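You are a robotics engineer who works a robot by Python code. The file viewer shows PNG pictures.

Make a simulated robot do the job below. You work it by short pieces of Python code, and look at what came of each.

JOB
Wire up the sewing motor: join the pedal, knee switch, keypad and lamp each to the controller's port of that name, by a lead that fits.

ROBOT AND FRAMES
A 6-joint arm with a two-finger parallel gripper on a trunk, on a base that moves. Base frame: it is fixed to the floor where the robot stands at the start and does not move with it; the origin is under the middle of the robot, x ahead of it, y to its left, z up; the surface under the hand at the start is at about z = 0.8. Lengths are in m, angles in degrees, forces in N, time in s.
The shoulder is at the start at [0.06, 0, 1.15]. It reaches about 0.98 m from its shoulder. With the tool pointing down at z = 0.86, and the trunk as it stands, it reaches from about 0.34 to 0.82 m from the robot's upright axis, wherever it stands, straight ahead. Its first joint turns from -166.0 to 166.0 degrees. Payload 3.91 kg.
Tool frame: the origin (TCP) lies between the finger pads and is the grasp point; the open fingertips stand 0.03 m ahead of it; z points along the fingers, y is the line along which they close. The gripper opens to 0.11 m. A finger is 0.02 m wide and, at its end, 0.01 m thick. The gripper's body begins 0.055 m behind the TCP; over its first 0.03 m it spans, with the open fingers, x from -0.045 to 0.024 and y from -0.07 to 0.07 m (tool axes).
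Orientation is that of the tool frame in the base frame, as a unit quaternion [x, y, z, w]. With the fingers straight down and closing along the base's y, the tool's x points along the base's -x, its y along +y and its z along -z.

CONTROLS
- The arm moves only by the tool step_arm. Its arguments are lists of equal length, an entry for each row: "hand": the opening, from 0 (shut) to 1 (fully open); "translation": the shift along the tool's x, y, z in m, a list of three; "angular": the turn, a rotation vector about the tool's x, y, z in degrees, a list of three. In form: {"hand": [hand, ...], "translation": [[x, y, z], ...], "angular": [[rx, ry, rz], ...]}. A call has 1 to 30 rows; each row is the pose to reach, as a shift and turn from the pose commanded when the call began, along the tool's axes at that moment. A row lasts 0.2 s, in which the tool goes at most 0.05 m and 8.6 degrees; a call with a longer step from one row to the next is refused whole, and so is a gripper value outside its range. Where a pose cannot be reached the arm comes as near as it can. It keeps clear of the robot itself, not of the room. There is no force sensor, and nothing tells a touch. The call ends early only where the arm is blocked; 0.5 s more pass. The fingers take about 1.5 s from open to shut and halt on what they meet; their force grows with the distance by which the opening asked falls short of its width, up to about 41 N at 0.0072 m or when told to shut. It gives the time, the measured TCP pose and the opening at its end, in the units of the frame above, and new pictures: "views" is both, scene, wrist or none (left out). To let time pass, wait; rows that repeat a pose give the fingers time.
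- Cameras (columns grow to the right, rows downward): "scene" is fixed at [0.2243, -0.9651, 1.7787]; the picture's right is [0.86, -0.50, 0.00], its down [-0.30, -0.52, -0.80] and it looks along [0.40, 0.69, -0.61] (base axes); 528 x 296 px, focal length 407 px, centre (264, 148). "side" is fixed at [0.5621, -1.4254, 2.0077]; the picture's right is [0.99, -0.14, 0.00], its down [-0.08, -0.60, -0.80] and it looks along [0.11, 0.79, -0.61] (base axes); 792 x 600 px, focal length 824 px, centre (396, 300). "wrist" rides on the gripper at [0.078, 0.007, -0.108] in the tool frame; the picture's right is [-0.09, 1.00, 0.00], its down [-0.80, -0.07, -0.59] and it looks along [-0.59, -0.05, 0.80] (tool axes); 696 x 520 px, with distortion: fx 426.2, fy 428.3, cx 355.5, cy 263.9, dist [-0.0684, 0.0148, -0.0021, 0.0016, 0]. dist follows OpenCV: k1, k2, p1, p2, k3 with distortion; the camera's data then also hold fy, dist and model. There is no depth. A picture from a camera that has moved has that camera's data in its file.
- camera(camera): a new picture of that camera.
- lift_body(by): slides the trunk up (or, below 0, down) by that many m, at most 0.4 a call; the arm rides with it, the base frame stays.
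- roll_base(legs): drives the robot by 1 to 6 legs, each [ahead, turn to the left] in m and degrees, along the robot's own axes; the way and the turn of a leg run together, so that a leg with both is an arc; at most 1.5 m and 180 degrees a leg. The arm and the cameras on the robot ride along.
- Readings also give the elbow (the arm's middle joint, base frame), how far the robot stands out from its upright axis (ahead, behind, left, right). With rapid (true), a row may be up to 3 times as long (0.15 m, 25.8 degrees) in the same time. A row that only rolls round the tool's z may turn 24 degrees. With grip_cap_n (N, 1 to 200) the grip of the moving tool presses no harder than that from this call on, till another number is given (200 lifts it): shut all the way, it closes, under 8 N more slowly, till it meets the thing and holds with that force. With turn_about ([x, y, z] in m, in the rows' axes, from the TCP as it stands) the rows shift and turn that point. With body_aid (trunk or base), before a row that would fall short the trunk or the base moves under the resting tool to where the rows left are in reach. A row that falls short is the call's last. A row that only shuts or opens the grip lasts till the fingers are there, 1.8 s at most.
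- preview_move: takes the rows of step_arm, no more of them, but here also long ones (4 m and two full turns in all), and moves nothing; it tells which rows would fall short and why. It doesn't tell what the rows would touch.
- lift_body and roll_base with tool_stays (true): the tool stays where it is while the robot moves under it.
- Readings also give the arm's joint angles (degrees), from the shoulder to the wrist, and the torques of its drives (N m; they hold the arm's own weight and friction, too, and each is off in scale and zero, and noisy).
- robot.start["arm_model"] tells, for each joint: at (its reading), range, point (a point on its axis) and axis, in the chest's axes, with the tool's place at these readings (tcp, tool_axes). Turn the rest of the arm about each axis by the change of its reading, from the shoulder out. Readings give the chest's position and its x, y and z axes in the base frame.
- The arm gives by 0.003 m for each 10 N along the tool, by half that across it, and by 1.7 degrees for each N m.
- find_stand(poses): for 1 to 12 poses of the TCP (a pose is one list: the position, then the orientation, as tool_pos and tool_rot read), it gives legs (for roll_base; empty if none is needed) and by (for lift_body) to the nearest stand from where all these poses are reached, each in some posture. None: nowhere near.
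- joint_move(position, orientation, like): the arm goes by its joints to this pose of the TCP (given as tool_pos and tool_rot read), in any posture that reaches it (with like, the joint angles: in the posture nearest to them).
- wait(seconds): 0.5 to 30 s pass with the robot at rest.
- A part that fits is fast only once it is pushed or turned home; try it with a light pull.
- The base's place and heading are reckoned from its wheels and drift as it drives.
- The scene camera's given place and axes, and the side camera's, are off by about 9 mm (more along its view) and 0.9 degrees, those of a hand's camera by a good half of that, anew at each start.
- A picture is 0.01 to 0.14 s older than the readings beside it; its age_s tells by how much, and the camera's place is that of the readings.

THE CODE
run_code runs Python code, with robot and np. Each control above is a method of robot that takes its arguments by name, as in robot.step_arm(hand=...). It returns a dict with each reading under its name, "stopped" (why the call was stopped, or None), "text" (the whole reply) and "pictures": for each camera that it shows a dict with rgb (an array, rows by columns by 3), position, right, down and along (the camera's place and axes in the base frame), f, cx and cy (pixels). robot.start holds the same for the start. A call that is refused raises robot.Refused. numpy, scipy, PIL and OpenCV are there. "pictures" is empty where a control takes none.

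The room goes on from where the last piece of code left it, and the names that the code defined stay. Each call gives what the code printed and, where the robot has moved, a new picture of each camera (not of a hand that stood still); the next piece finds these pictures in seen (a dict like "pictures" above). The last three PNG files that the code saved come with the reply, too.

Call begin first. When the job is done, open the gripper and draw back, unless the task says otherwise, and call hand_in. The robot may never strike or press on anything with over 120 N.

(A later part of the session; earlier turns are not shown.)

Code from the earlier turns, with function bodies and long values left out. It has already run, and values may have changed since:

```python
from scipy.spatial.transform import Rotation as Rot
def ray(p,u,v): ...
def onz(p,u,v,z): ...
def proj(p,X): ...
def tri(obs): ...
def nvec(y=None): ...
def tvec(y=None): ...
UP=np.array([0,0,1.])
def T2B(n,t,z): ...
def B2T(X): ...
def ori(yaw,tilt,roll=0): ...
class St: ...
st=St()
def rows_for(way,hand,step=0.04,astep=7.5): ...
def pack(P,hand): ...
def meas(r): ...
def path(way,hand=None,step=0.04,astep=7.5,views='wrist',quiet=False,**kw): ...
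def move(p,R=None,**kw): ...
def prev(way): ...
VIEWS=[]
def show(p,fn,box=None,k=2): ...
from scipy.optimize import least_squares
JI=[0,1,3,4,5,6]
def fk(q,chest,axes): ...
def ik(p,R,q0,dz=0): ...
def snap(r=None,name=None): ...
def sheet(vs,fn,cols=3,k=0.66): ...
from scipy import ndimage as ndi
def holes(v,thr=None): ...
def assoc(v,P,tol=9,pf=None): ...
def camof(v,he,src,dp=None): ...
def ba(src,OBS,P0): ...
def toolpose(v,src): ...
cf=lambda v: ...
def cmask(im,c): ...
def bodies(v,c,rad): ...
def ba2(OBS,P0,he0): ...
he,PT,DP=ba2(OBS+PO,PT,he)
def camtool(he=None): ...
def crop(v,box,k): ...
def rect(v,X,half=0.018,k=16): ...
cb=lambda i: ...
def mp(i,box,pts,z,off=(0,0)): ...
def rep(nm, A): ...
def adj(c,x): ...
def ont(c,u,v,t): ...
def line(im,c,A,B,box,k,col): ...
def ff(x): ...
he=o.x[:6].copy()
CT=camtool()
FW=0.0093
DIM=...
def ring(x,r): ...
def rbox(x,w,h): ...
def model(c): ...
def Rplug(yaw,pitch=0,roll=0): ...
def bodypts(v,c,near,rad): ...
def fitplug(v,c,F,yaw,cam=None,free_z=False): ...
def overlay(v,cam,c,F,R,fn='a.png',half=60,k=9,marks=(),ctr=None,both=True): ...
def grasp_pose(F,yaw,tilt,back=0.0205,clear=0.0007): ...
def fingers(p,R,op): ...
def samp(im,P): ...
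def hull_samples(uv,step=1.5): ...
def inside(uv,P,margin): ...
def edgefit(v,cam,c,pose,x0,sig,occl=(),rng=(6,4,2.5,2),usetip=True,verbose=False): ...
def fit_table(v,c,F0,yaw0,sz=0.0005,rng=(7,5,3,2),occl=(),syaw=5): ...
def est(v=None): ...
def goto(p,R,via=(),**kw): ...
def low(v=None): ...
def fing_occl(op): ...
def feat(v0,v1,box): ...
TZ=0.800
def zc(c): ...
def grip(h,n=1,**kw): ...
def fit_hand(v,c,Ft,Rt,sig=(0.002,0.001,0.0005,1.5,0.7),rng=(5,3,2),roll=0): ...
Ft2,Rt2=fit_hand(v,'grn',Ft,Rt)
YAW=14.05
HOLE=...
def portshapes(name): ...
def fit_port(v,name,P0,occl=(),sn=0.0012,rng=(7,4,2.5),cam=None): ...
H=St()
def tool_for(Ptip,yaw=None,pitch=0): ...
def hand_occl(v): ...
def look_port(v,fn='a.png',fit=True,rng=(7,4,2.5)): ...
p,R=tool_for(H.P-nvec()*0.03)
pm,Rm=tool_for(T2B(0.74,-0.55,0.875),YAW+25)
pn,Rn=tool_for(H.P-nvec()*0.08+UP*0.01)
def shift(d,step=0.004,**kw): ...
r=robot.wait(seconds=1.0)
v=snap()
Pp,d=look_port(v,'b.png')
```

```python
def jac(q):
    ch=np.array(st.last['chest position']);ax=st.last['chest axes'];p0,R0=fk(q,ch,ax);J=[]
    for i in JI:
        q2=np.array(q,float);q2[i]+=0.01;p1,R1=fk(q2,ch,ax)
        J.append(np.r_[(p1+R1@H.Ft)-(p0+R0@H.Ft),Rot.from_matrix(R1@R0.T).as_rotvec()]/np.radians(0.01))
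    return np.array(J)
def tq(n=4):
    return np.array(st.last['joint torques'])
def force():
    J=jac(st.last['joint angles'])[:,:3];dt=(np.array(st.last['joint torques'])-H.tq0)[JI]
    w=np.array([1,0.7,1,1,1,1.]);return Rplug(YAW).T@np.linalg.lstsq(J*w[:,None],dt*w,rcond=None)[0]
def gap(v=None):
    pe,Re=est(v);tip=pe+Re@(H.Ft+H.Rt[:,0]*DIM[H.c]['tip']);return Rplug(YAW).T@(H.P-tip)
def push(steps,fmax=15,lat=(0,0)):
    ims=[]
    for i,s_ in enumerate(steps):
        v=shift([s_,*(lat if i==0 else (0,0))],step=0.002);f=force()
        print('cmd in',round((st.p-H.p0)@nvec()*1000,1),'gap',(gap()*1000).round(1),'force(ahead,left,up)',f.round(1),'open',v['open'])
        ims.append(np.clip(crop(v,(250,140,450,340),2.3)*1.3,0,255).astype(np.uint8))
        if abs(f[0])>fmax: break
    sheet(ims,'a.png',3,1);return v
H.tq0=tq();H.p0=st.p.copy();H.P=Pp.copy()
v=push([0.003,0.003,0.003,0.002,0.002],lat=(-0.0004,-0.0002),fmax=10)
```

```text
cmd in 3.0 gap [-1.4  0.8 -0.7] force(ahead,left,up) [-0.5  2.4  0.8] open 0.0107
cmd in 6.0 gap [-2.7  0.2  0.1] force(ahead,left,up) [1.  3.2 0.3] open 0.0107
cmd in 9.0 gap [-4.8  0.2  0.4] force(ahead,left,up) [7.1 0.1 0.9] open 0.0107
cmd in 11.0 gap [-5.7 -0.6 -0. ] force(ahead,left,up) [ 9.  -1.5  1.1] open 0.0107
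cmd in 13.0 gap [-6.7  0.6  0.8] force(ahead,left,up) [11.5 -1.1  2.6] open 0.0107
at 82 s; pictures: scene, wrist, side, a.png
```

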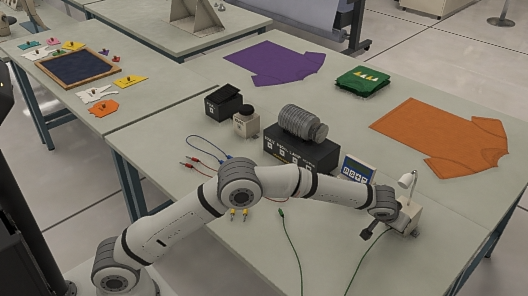

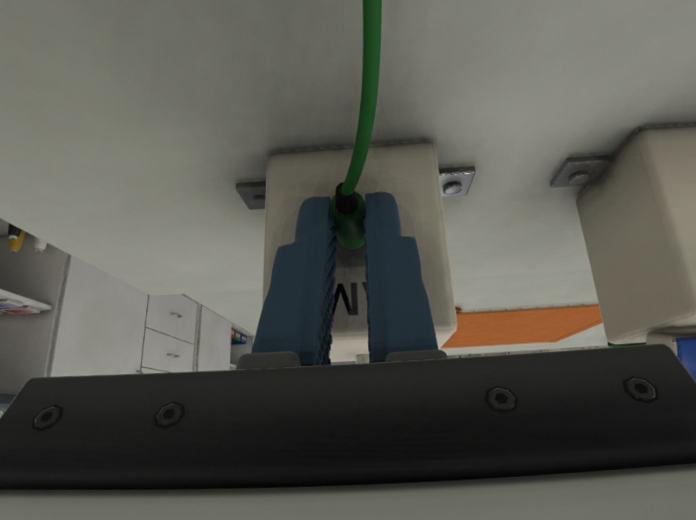

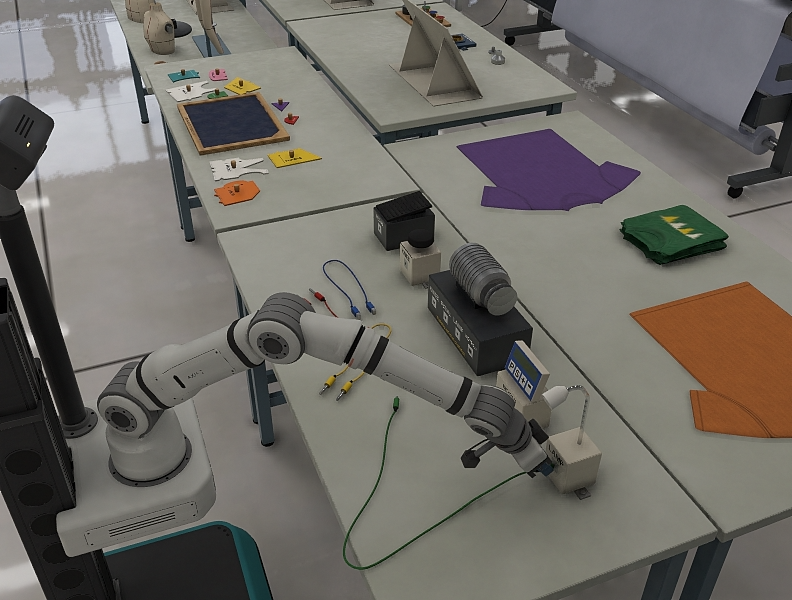

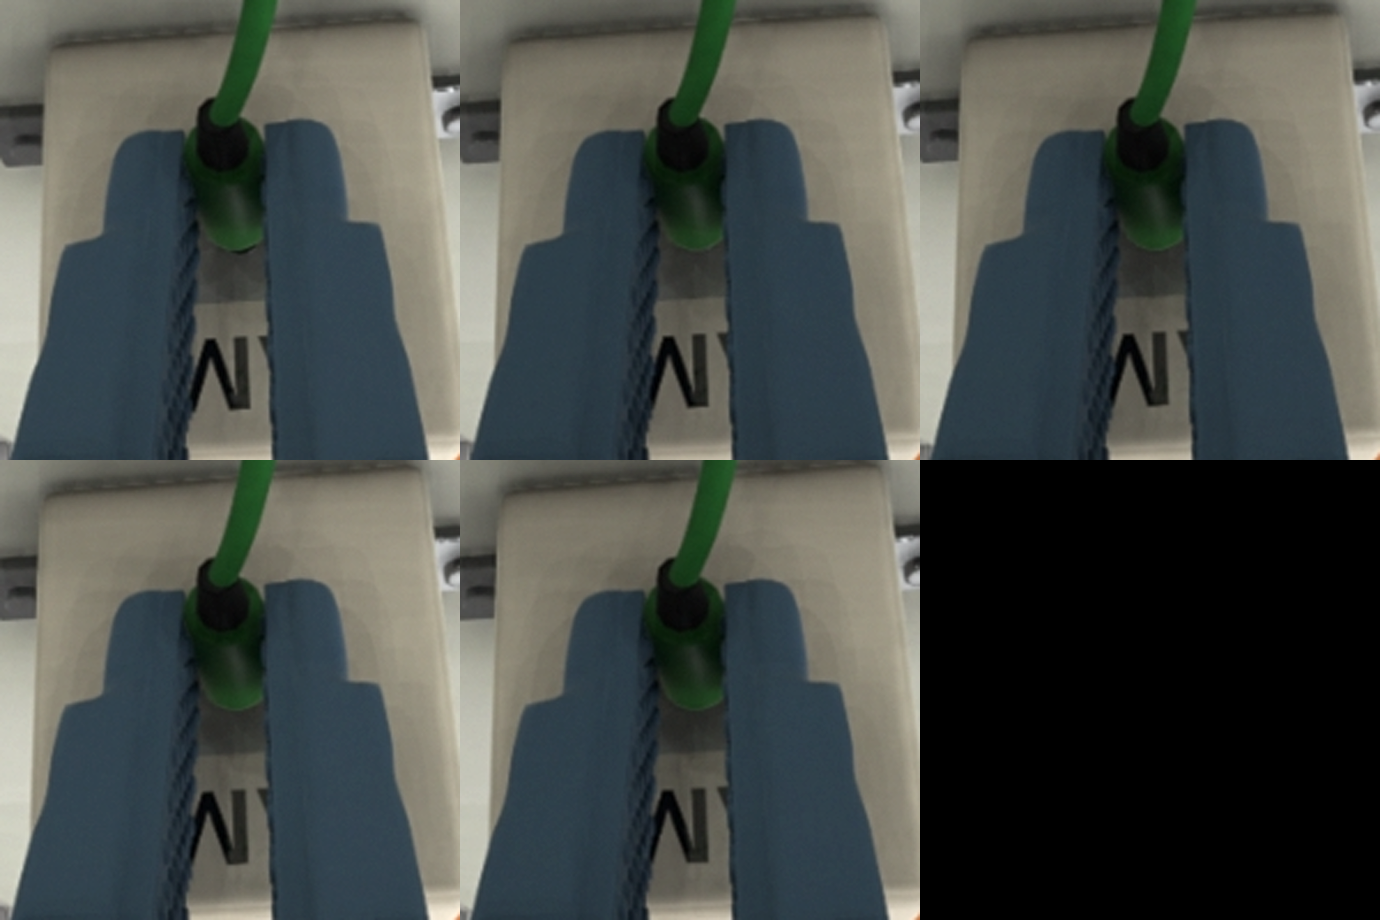

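```python
va=v
def push(steps,fmax=15,lat=(0,0),box=(272,135,340,175)):
    ims=[];v0=VIEWS[-1]
    for i,s_ in enumerate(steps):
        v=shift([s_,*(lat if i==0 else (0,0))],step=0.002);f=force()
        try: ft=feat(v0,v,box).round(2)
        except Exception as e: ft=None
        print('cmd in',round((st.p-H.p0)@nvec()*1000,1),'gap',(gap()*1000).round(1),'force',f.round(1),'open',v['open'],'px',ft)
        ims.append(np.clip(crop(v,(250,140,450,340),2.3)*1.3,0,255).astype(np.uint8))
        if abs(f[0])>fmax: break
    sheet(ims,'a.png',3,1);return v
v=push([0.0015]*6,fmax=24,box=(258,138,300,172))
```

```text
cmd in 14.5 gap [-10.    0.3  -0.2] force [ 8.6 -0.3  1.3] open 0.0107 px [-1.26 -3.66]
cmd in 16.0 gap [-11.4   0.7   0.6] force [7.9 0.4 1.6] open 0.0107 px [-2.62 -6.03]
cmd in 17.5 gap [-10.7   0.8   0.4] force [12.8 -1.1  0.7] open 0.0107 px [-2.46 -5.96]
cmd in 19.0 gap [-11.2   0.8   0.9] force [15.6 -1.8  1.5] open 0.0107 px [-2.34 -5.7 ]
cmd in 20.5 gap [-10.5   0.5   1. ] force [17.6 -3.4  1.9] open 0.0107 px [-2.48 -5.66]
cmd in 22.0 gap [-10.9   0.3   0.2] force [21.9 -4.3  2.9] open 0.0107 px [-2.46 -5.69]
at 85 s; pictures: scene, wrist, side, a.png
```

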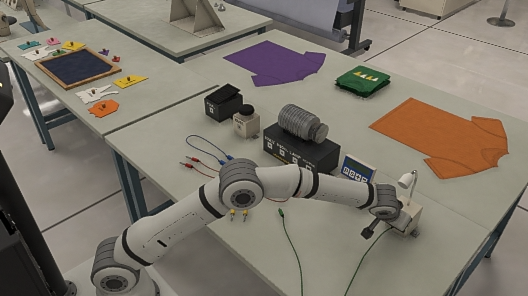

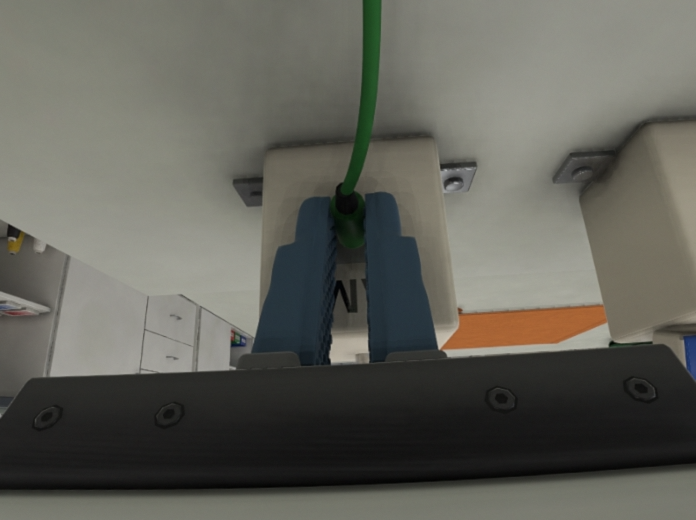

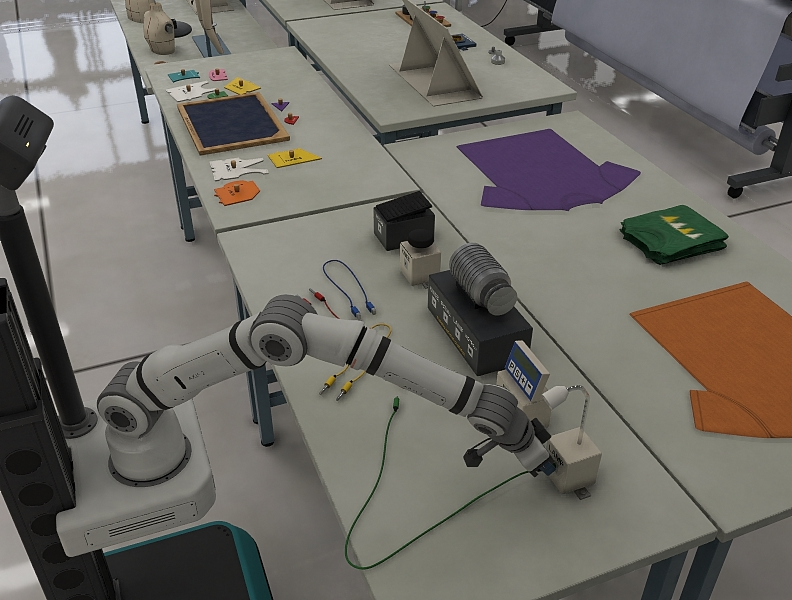

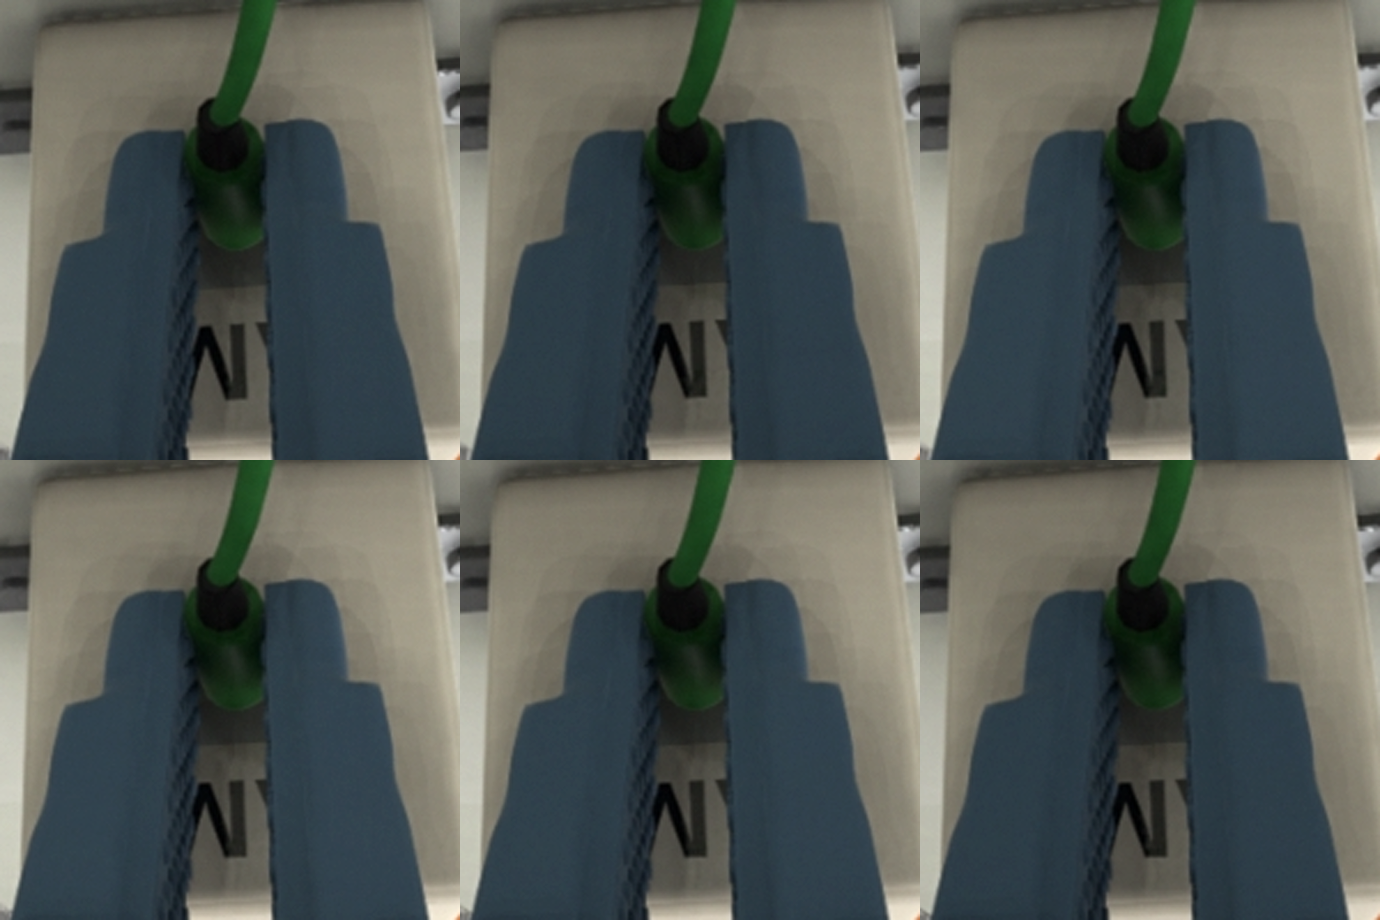

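```python
v=push([-0.005,-0.003,-0.0015,-0.001,-0.001],fmax=30,box=(258,134,300,168))
```

```text
cmd in 17.0 gap [-10.9   0.5   0.8] force [ 8.4 -0.3  1.5] open 0.0107 px [-0.06 -0.07]
cmd in 14.0 gap [-10.3   0.7   0.8] force [2.7 2.6 1.3] open 0.0107 px [-0.03 -0.28]
cmd in 12.5 gap [-10.7   0.5   1.1] force [-3.   3.   0.9] open 0.0107 px [-0.24 -0.61]
cmd in 11.5 gap [-10.7   0.5   1. ] force [-1.9  2.4  0.3] open 0.0107 px [-0.31 -0.72]
cmd in 10.5 gap [-11.1   0.5   0.9] force [-4.9  2.5  0.9] open 0.0107 px [-0.23 -0.68]
at 88 s; pictures: scene, wrist, side, a.png
```

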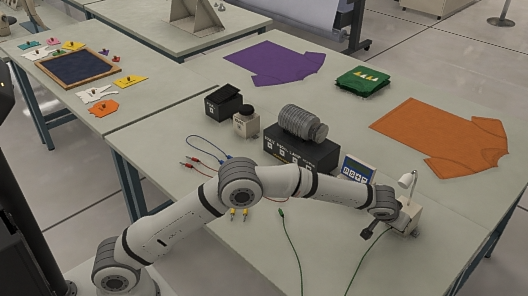

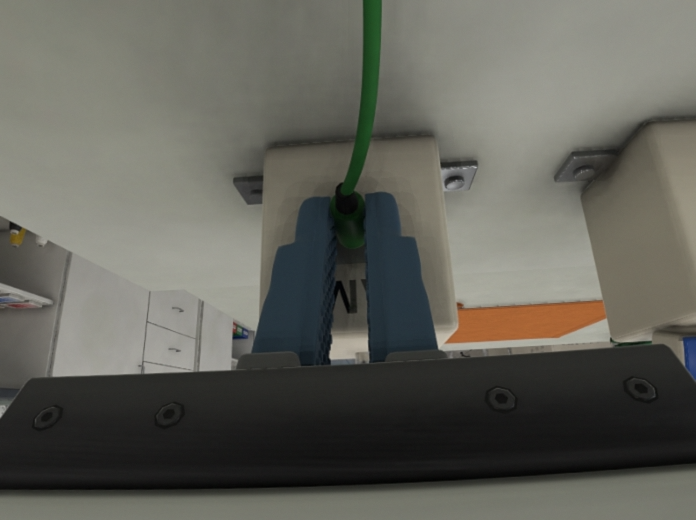

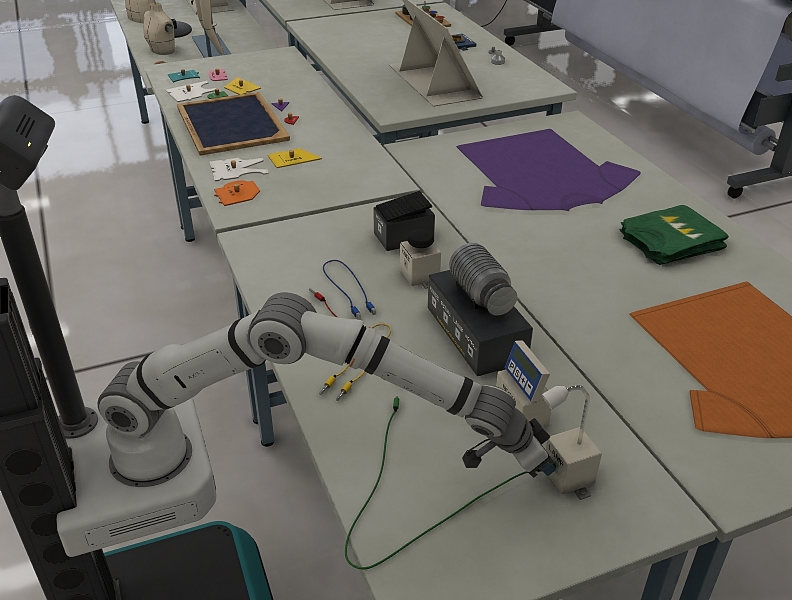

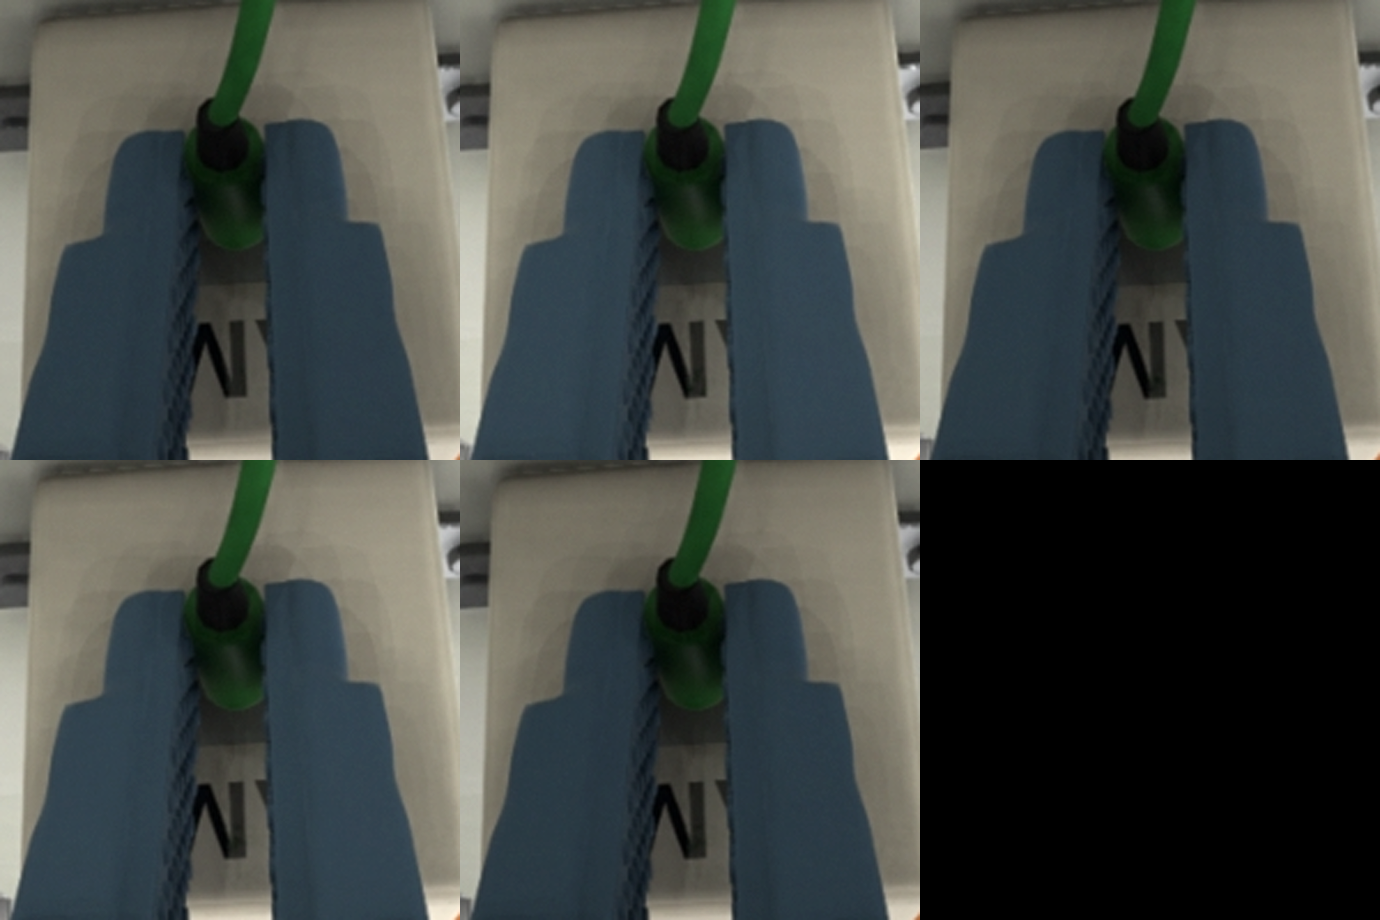

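```python
def release(op=0.27):
    grip(op,2)
    p1=st.p-st.R[:,2]*0.025-nvec()*0.006
    r=path([(p1,st.R)],step=0.008,quiet=True);v=snap(r)
    r=path([(p1-nvec()*0.06+UP*0.035,st.R)],step=0.02,quiet=True);v2=snap(r);return v,v2
v=shift([0.003,0,0]);print(force())
v1,v2=release()
r=move(T2B(0.66,-0.39,0.92),ori(YAW+60,0),hand=0.5);v=snap(r)
print(bodies(v,'grn',5))
F0=T2B(0.667,-0.3559,zc('grn'))+nvec(YAW+63.7)*0.0125
F,yaw=fit_table(v,'grn',F0,YAW+63.7,sz=0.0002,rng=(10,6,3,2),syaw=15)
_=overlay(v,camof(v,he,'avg'),'grn',F,Rplug(yaw),'b.png',k=5)
sheet([crop(v1,(250,80,450,280),3),crop(v2,(250,80,450,280),3)],'a.png',2,1)
```

```text
[ 3.8693 -0.4816  0.6673]
opening 0.0294 None
at [ 0.6559 -0.3923  0.9241] err mm [-4.1462 -2.3437  4.1   ] deg [-0.11 -0.23  0.1 ] open 0.0555 q [14.9, 18.4, 0.0, 99.6, -0.2, 61.8, -76.1]
[(np.float64(369.89666899604003), np.float64(194.76962497088286), 795.0)]
fit: d mm [ 1.703  -1.3568  0.0234] yaw rel 63.1 med res 0.3 n 92 F [ 0.6742 -0.346   0.8057]
at 94 s; pictures: scene, wrist, side, b.png, a.png
```

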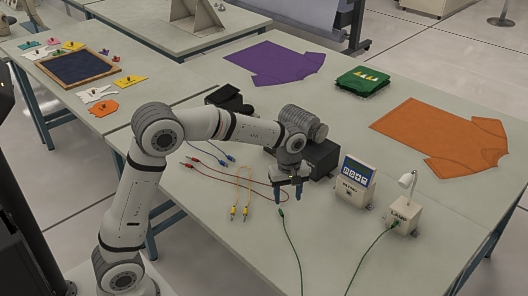

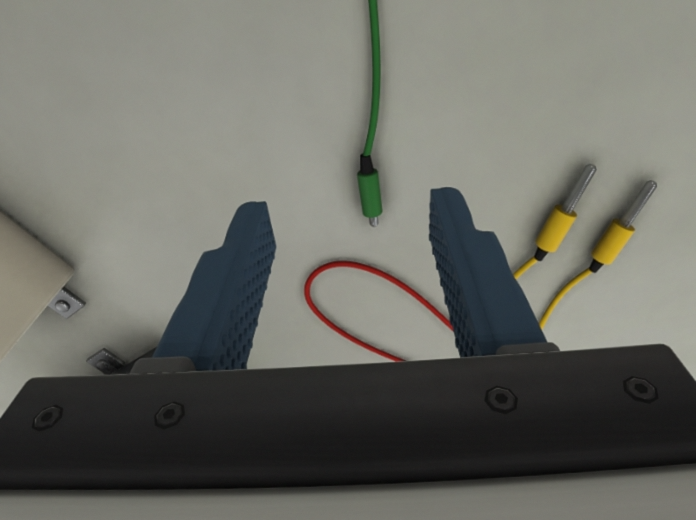

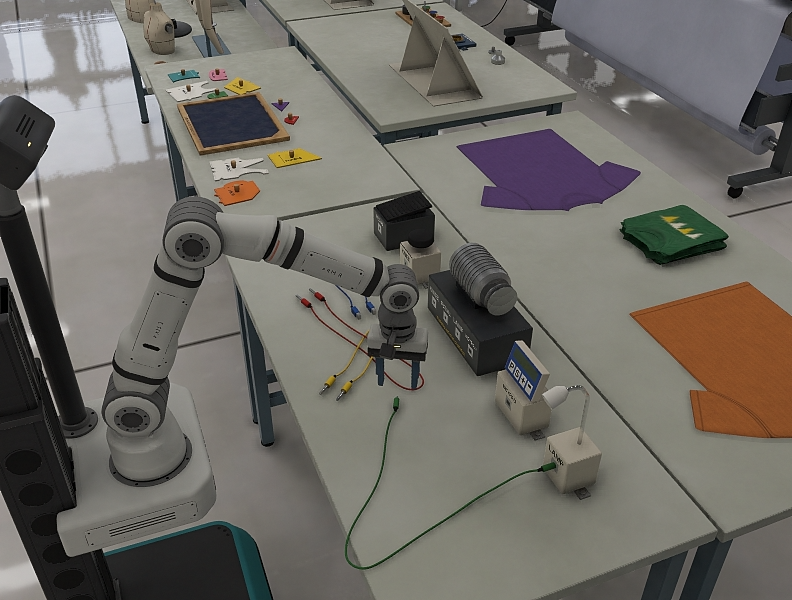

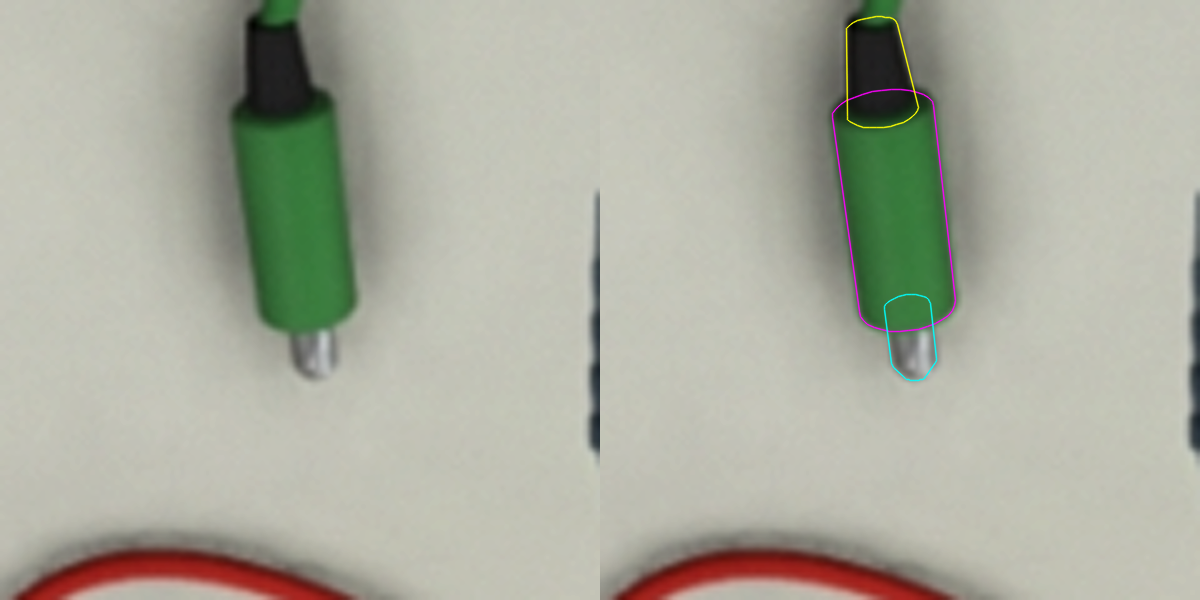

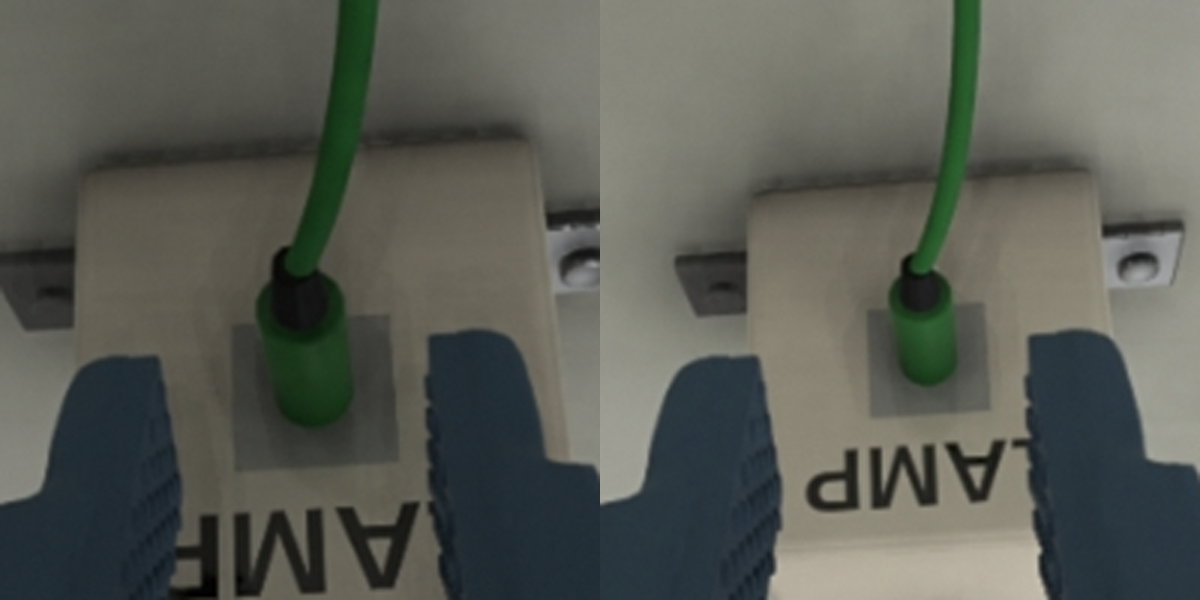

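```python
def relL(F,yaw):
    pe,Re=est();L=pe+Re@[FW,0,0.03];return (F-L)@nvec(yaw),(F-L)@tvec(yaw),L[2]-TZ
def approach(c,F,yaw,tilt=28,back=0.0212,op=0.27,hover=0.03):
    p,R=grasp_pose(F,yaw,tilt,back)
    v=goto(p+UP*hover,R,via=[(p+UP*0.07,R)],hand=op,quiet=True)
    F,yaw=fit_table(v,c,F,yaw,sz=0.0002)
    p,R=grasp_pose(F,yaw,tilt,back)
    v=goto(p+UP*0.014,R,step=0.008,quiet=True)
    F,yaw=fit_table(v,c,F,yaw,sz=0.0002)
    p,R=grasp_pose(F,yaw,tilt,back)
    v=goto(p+UP*0.003,R,step=0.005,quiet=True)
    F,yaw=fit_table(v,c,F,yaw,sz=0.0002);print('behind,lat,low',np.array(relL(F,yaw))*1000)
    H.Ft=np.array([0,0,0.03]);H.tq0=tq()
    b,l,lo=relL(F,yaw);d=nvec(yaw)*(b-back)*0.7+tvec(yaw)*l*0.7
    v=snap(move(st.p+d-UP*(lo-0.001),quiet=True,step=0.002))
    for i in range(6):
        f=force();print('low',round(low()*1000,1),'f',f.round(1))
        if f[2]<-2.2: break
        v=snap(move(st.p-UP*0.0008,quiet=True))
    pe,Re=est();F[2]=(pe+Re@[FW,0,0.03])[2]+zc(c)-TZ   # the fingertips are on the table
    F,yaw=fit_table(v,c,F,yaw,sz=0.0001);print('behind,lat,low',np.array(relL(F,yaw))*1000)
    H.c=c;H.Ft=Re.T@(F-pe);H.Rt=Re.T@Rplug(yaw)
    overlay(v,CT,c,H.Ft,H.Rt,k=6,marks=fingers(np.zeros(3),np.eye(3),v['open']))
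    F[2]=zc(c)
    return F,yaw
def take(lift=0.03,up=0.0006):
    move(st.p+UP*up,quiet=True)
    grip(0,grip_cap_n=25);va=grip(0,3,grip_cap_n=200)
    v=snap(move(st.p+UP*lift,step=0.01,quiet=True))
    # the pads square the plug
    f=H.Rt[:,0].copy();f[1]=0;f/=np.linalg.norm(f);H.Rt=np.stack([f,[0,1,0],np.cross(f,[0,1,0])],1);H.Ft[1]=0
    H.Ft,H.Rt=fit_hand(v,H.c,H.Ft,H.Rt,sig=(0.001,0.001,0.0005,1.0,0.7))
    overlay(v,CT,H.c,H.Ft,H.Rt,'b.png',k=6,ctr=(351,235));print('Ft',H.Ft*1000)
F,yaw=approach('grn',F,yaw)
```

```text
fit: d mm [-1.346  -1.2497  1.7765] yaw rel 63.2 med res 0.21 n 110 F [ 0.6729 -0.3473  0.8075]
fit: d mm [ 0.3116 -0.189  -0.6548] yaw rel 63.3 med res 0.15 n 98 F [ 0.6732 -0.3475  0.8068]
fit: d mm [-0.9757  0.8195  0.0002] yaw rel 63.3 med res 0.2 n 91 F [ 0.6722 -0.3467  0.8068]
behind,lat,low [22.1698  0.08    3.4177]
low 2.3 f [ 0.1 -0.1 -0.3]
low 0.6 f [-0.8 -0.5 -0.3]
low 0.7 f [-1.5 -1.4 -0.4]
low 0.7 f [-2.5 -2.4 -3.3]
fit: d mm [1.4711 0.2119 0.0129] yaw rel 63.3 med res 0.21 n 89 F [ 0.6737 -0.3464  0.8064]
behind,lat,low [22.038   0.6648  0.6669]
at 99 s; pictures: scene, wrist, side, a.png
```

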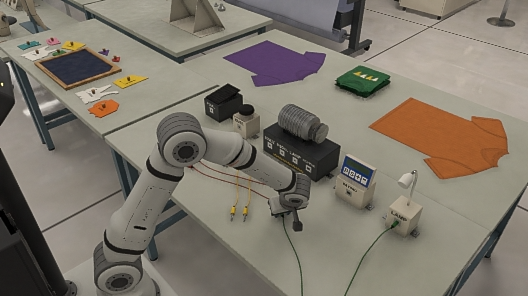

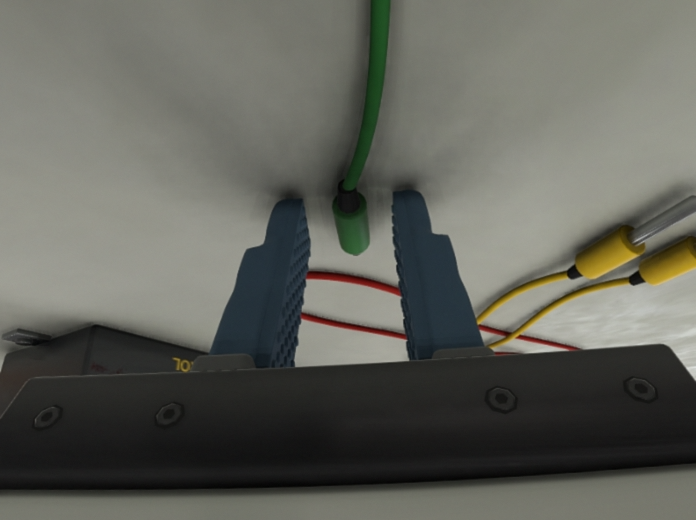

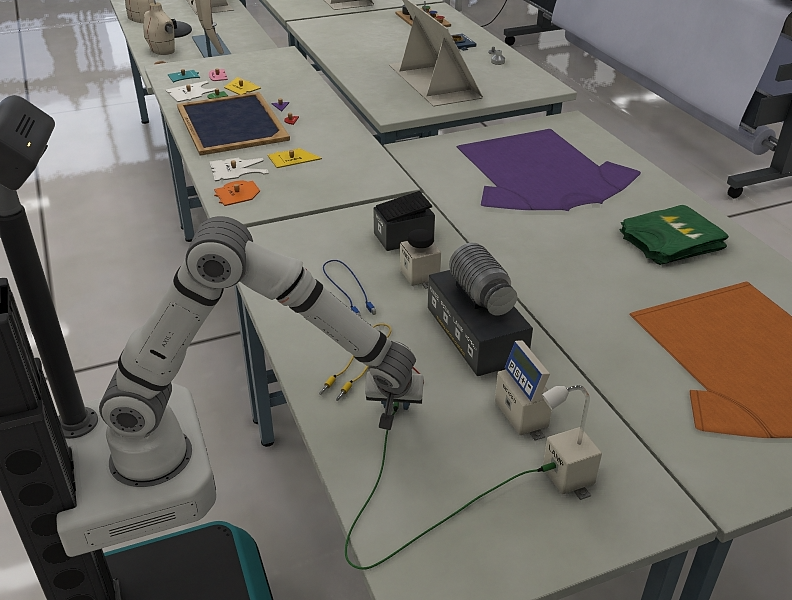

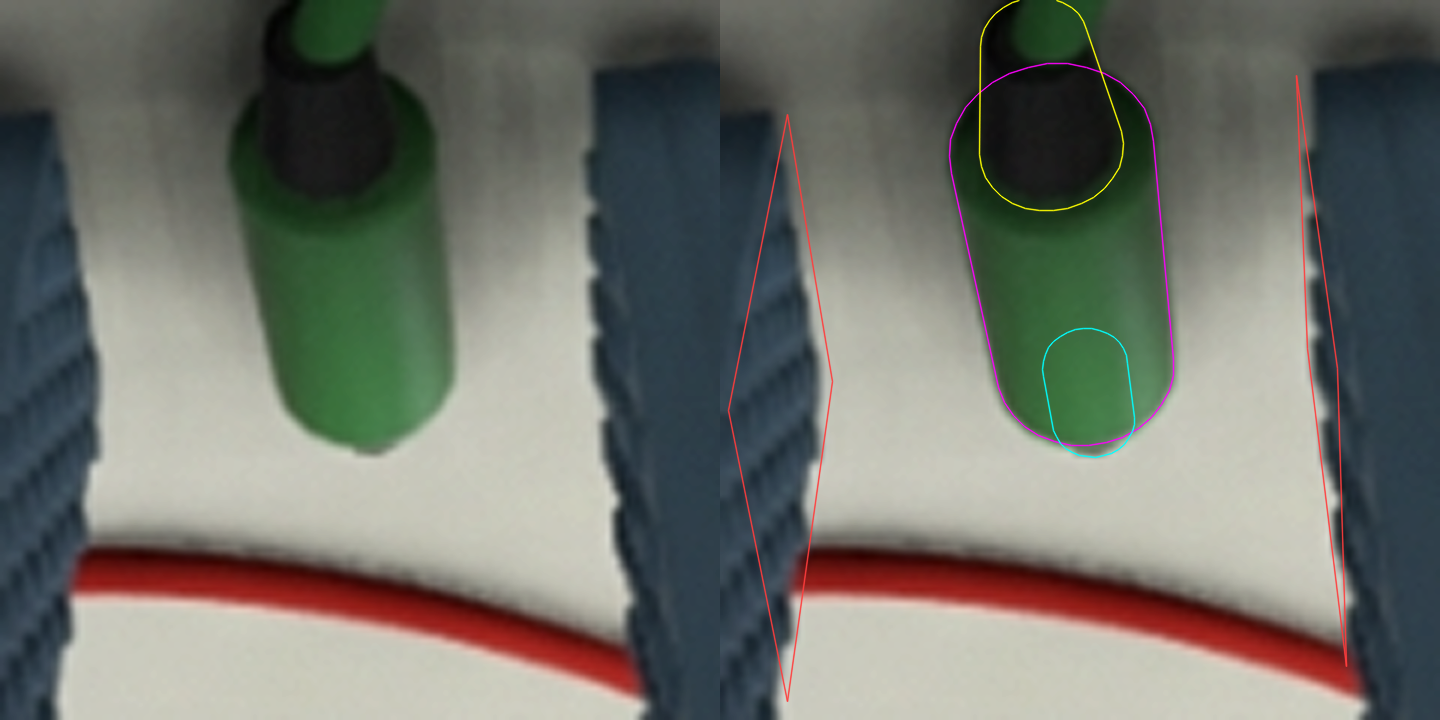

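```python
take()
def present(name,via=(),dist=0.03):
    H.port=name;H.P=PT[name].copy()
    p,R=tool_for(H.P-nvec()*dist);pn,Rn=tool_for(H.P-nvec()*(dist+0.03)+UP*0.008)
    v=goto(p,R,via=[tool_for(a,b) for a,b in via]+[(pn,Rn)],step=0.02,astep=4)
    return look_port(v)
Pp,d=present('cLAMP',via=[(T2B(0.74,-0.29,0.865),YAW+30)])
```

```text
opening 0.0104 None
opening 0.01 None
in hand: d mm [-0.0895 -0.2574 -0.0288] yaw,pitch [-0.1 -0. ] res 0.07 n 14
Ft [-12.7733  -0.2574  35.1739]
at [ 0.7945 -0.2376  0.8705] err mm [-2.2187 -0.034   3.4844] deg [-0.34 -0.22  0.1 ] open 0.01 q [-2.6, 26.4, 0.0, 100.4, -1.8, 25.4, 2.5]
port [ 0.8634 -0.2381  0.8452] res 0.12 83 | port-tip (ahead,left,up) mm [31.47 -0.68  0.17] ang [ 0.3 -0.  -0.3] tq [0.06, -23.78, 0.32, -9.99, -0.3, -0.65, 0.2]
at 107 s; pictures: scene, wrist, side, b.png, a.png
```

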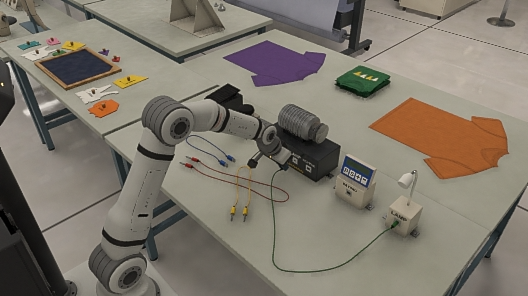

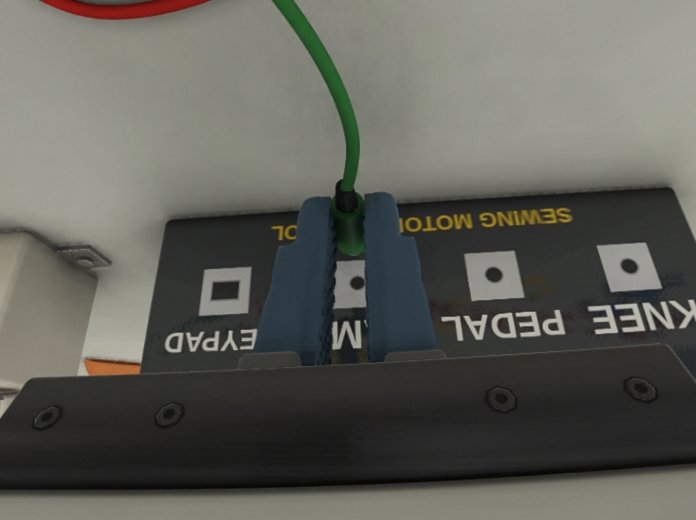

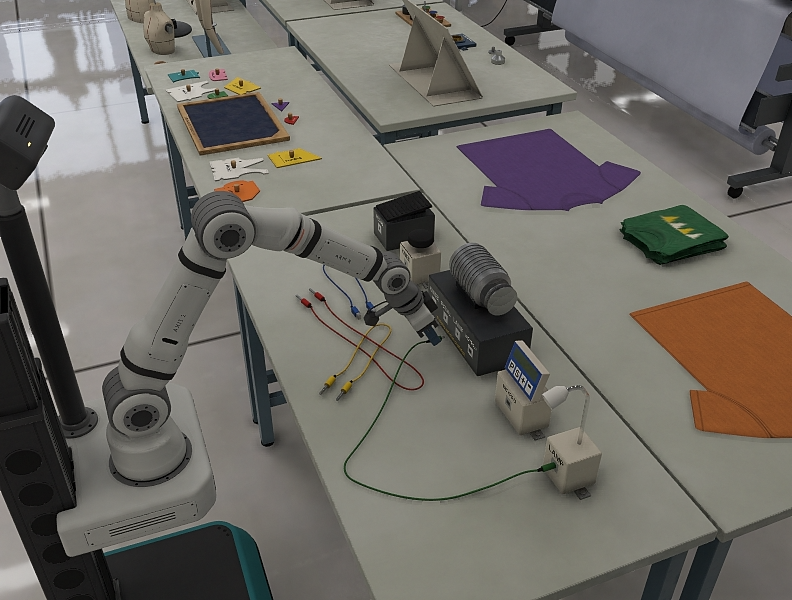

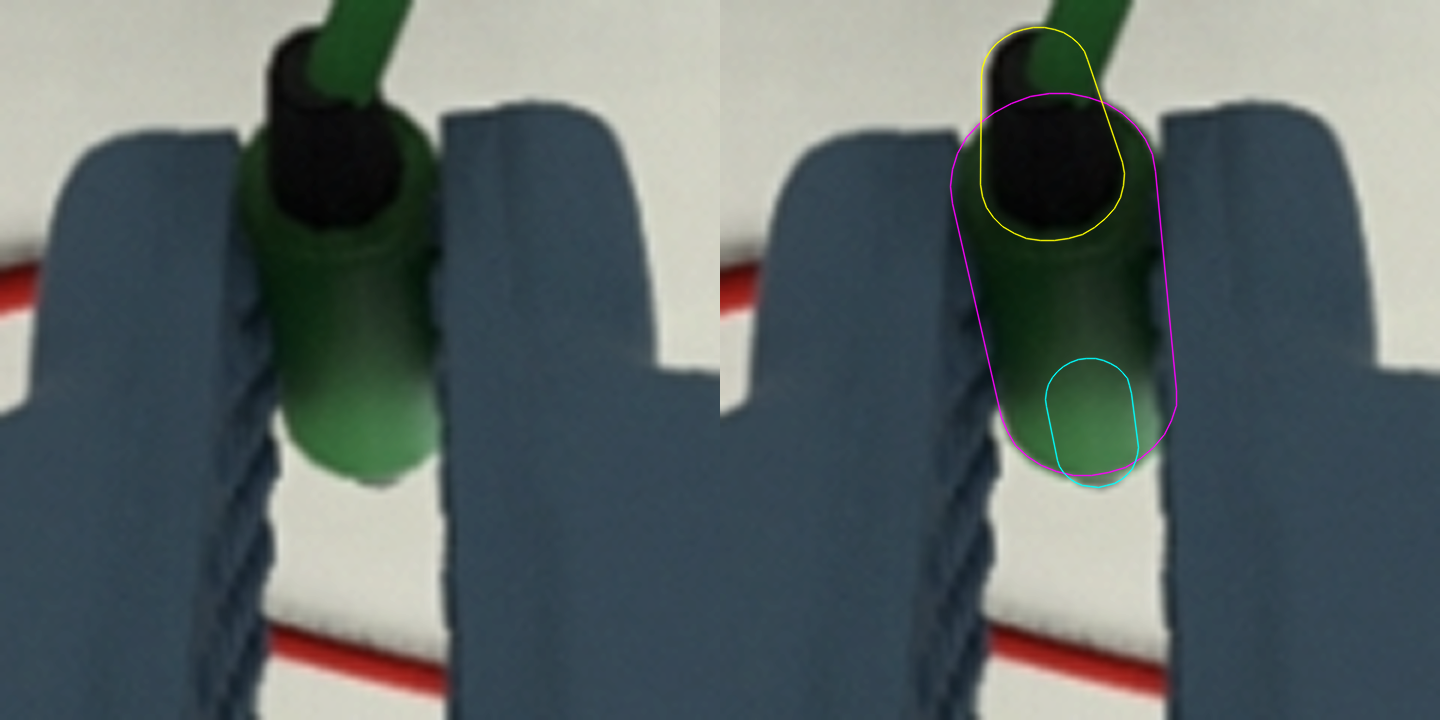

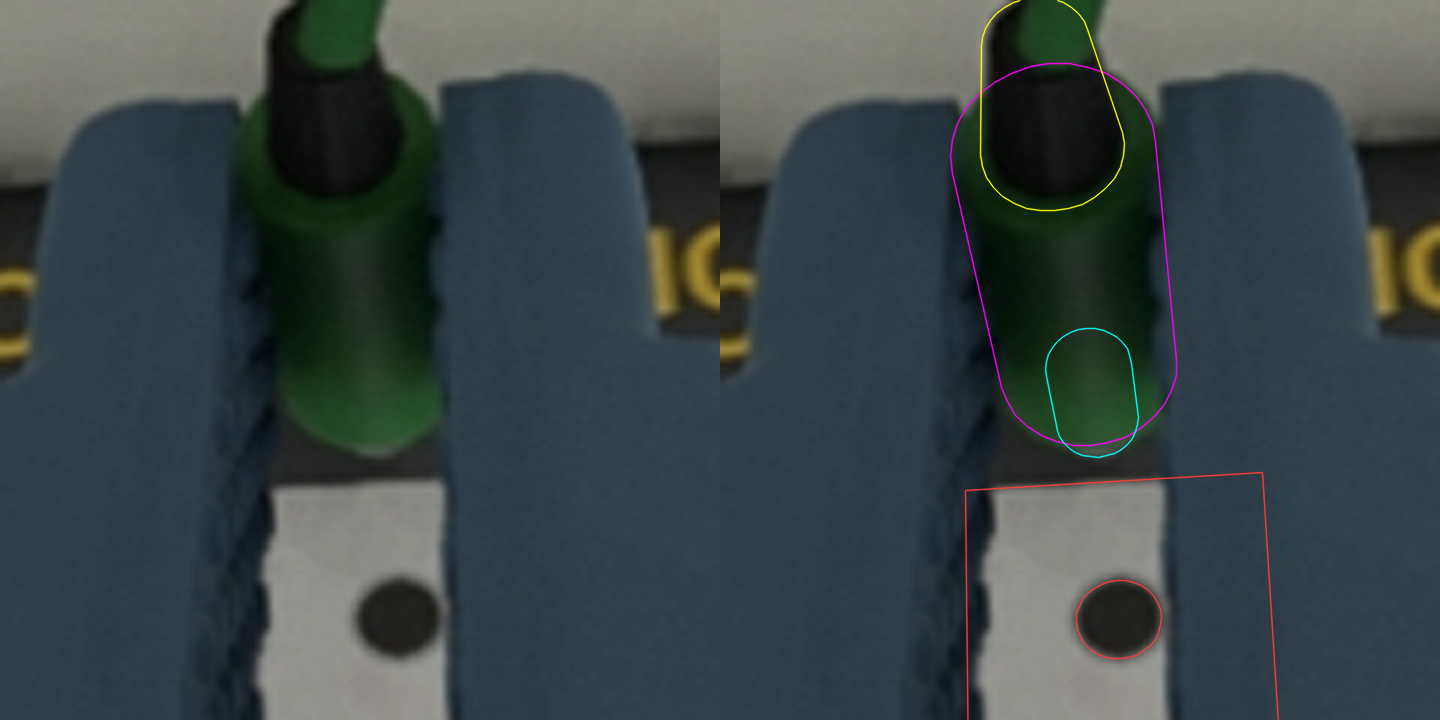

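```python
def closein(d,stops=(0.012,0.005,0.003),g=0.7):
    for s_ in stops:
        v=shift([d[0]-s_,d[1]*g,d[2]*g]);Pp,d=look_port(v)
    H.tq0=tq();H.p0=st.p.copy();H.P=Pp.copy();return d
d=closein(d)
```

```text
port [ 0.8633 -0.2381  0.8448] res 0.14 72 | port-tip (ahead,left,up) mm [11.4  -0.64  0.82] ang [ 0.3  0.  -0.3] tq [0.2, -25.18, 0.31, -10.02, -0.2, -0.65, 0.16]
port [ 0.8633 -0.2383  0.8452] res 0.26 49 | port-tip (ahead,left,up) mm [4.2  0.97 0.55] ang [ 0.3  0.  -0.3] tq [0.0, -24.95, 0.26, -10.09, -0.33, -0.66, 0.24]
port [ 0.8633 -0.2384  0.8453] res 0.23 51 | port-tip (ahead,left,up) mm [4.23 0.82 0.57] ang [ 0.3 -0.1 -0.3] tq [0.18, -25.26, 0.29, -10.21, -0.26, -0.63, 0.2]
at 109 s; pictures: scene, wrist, side, a.png
```

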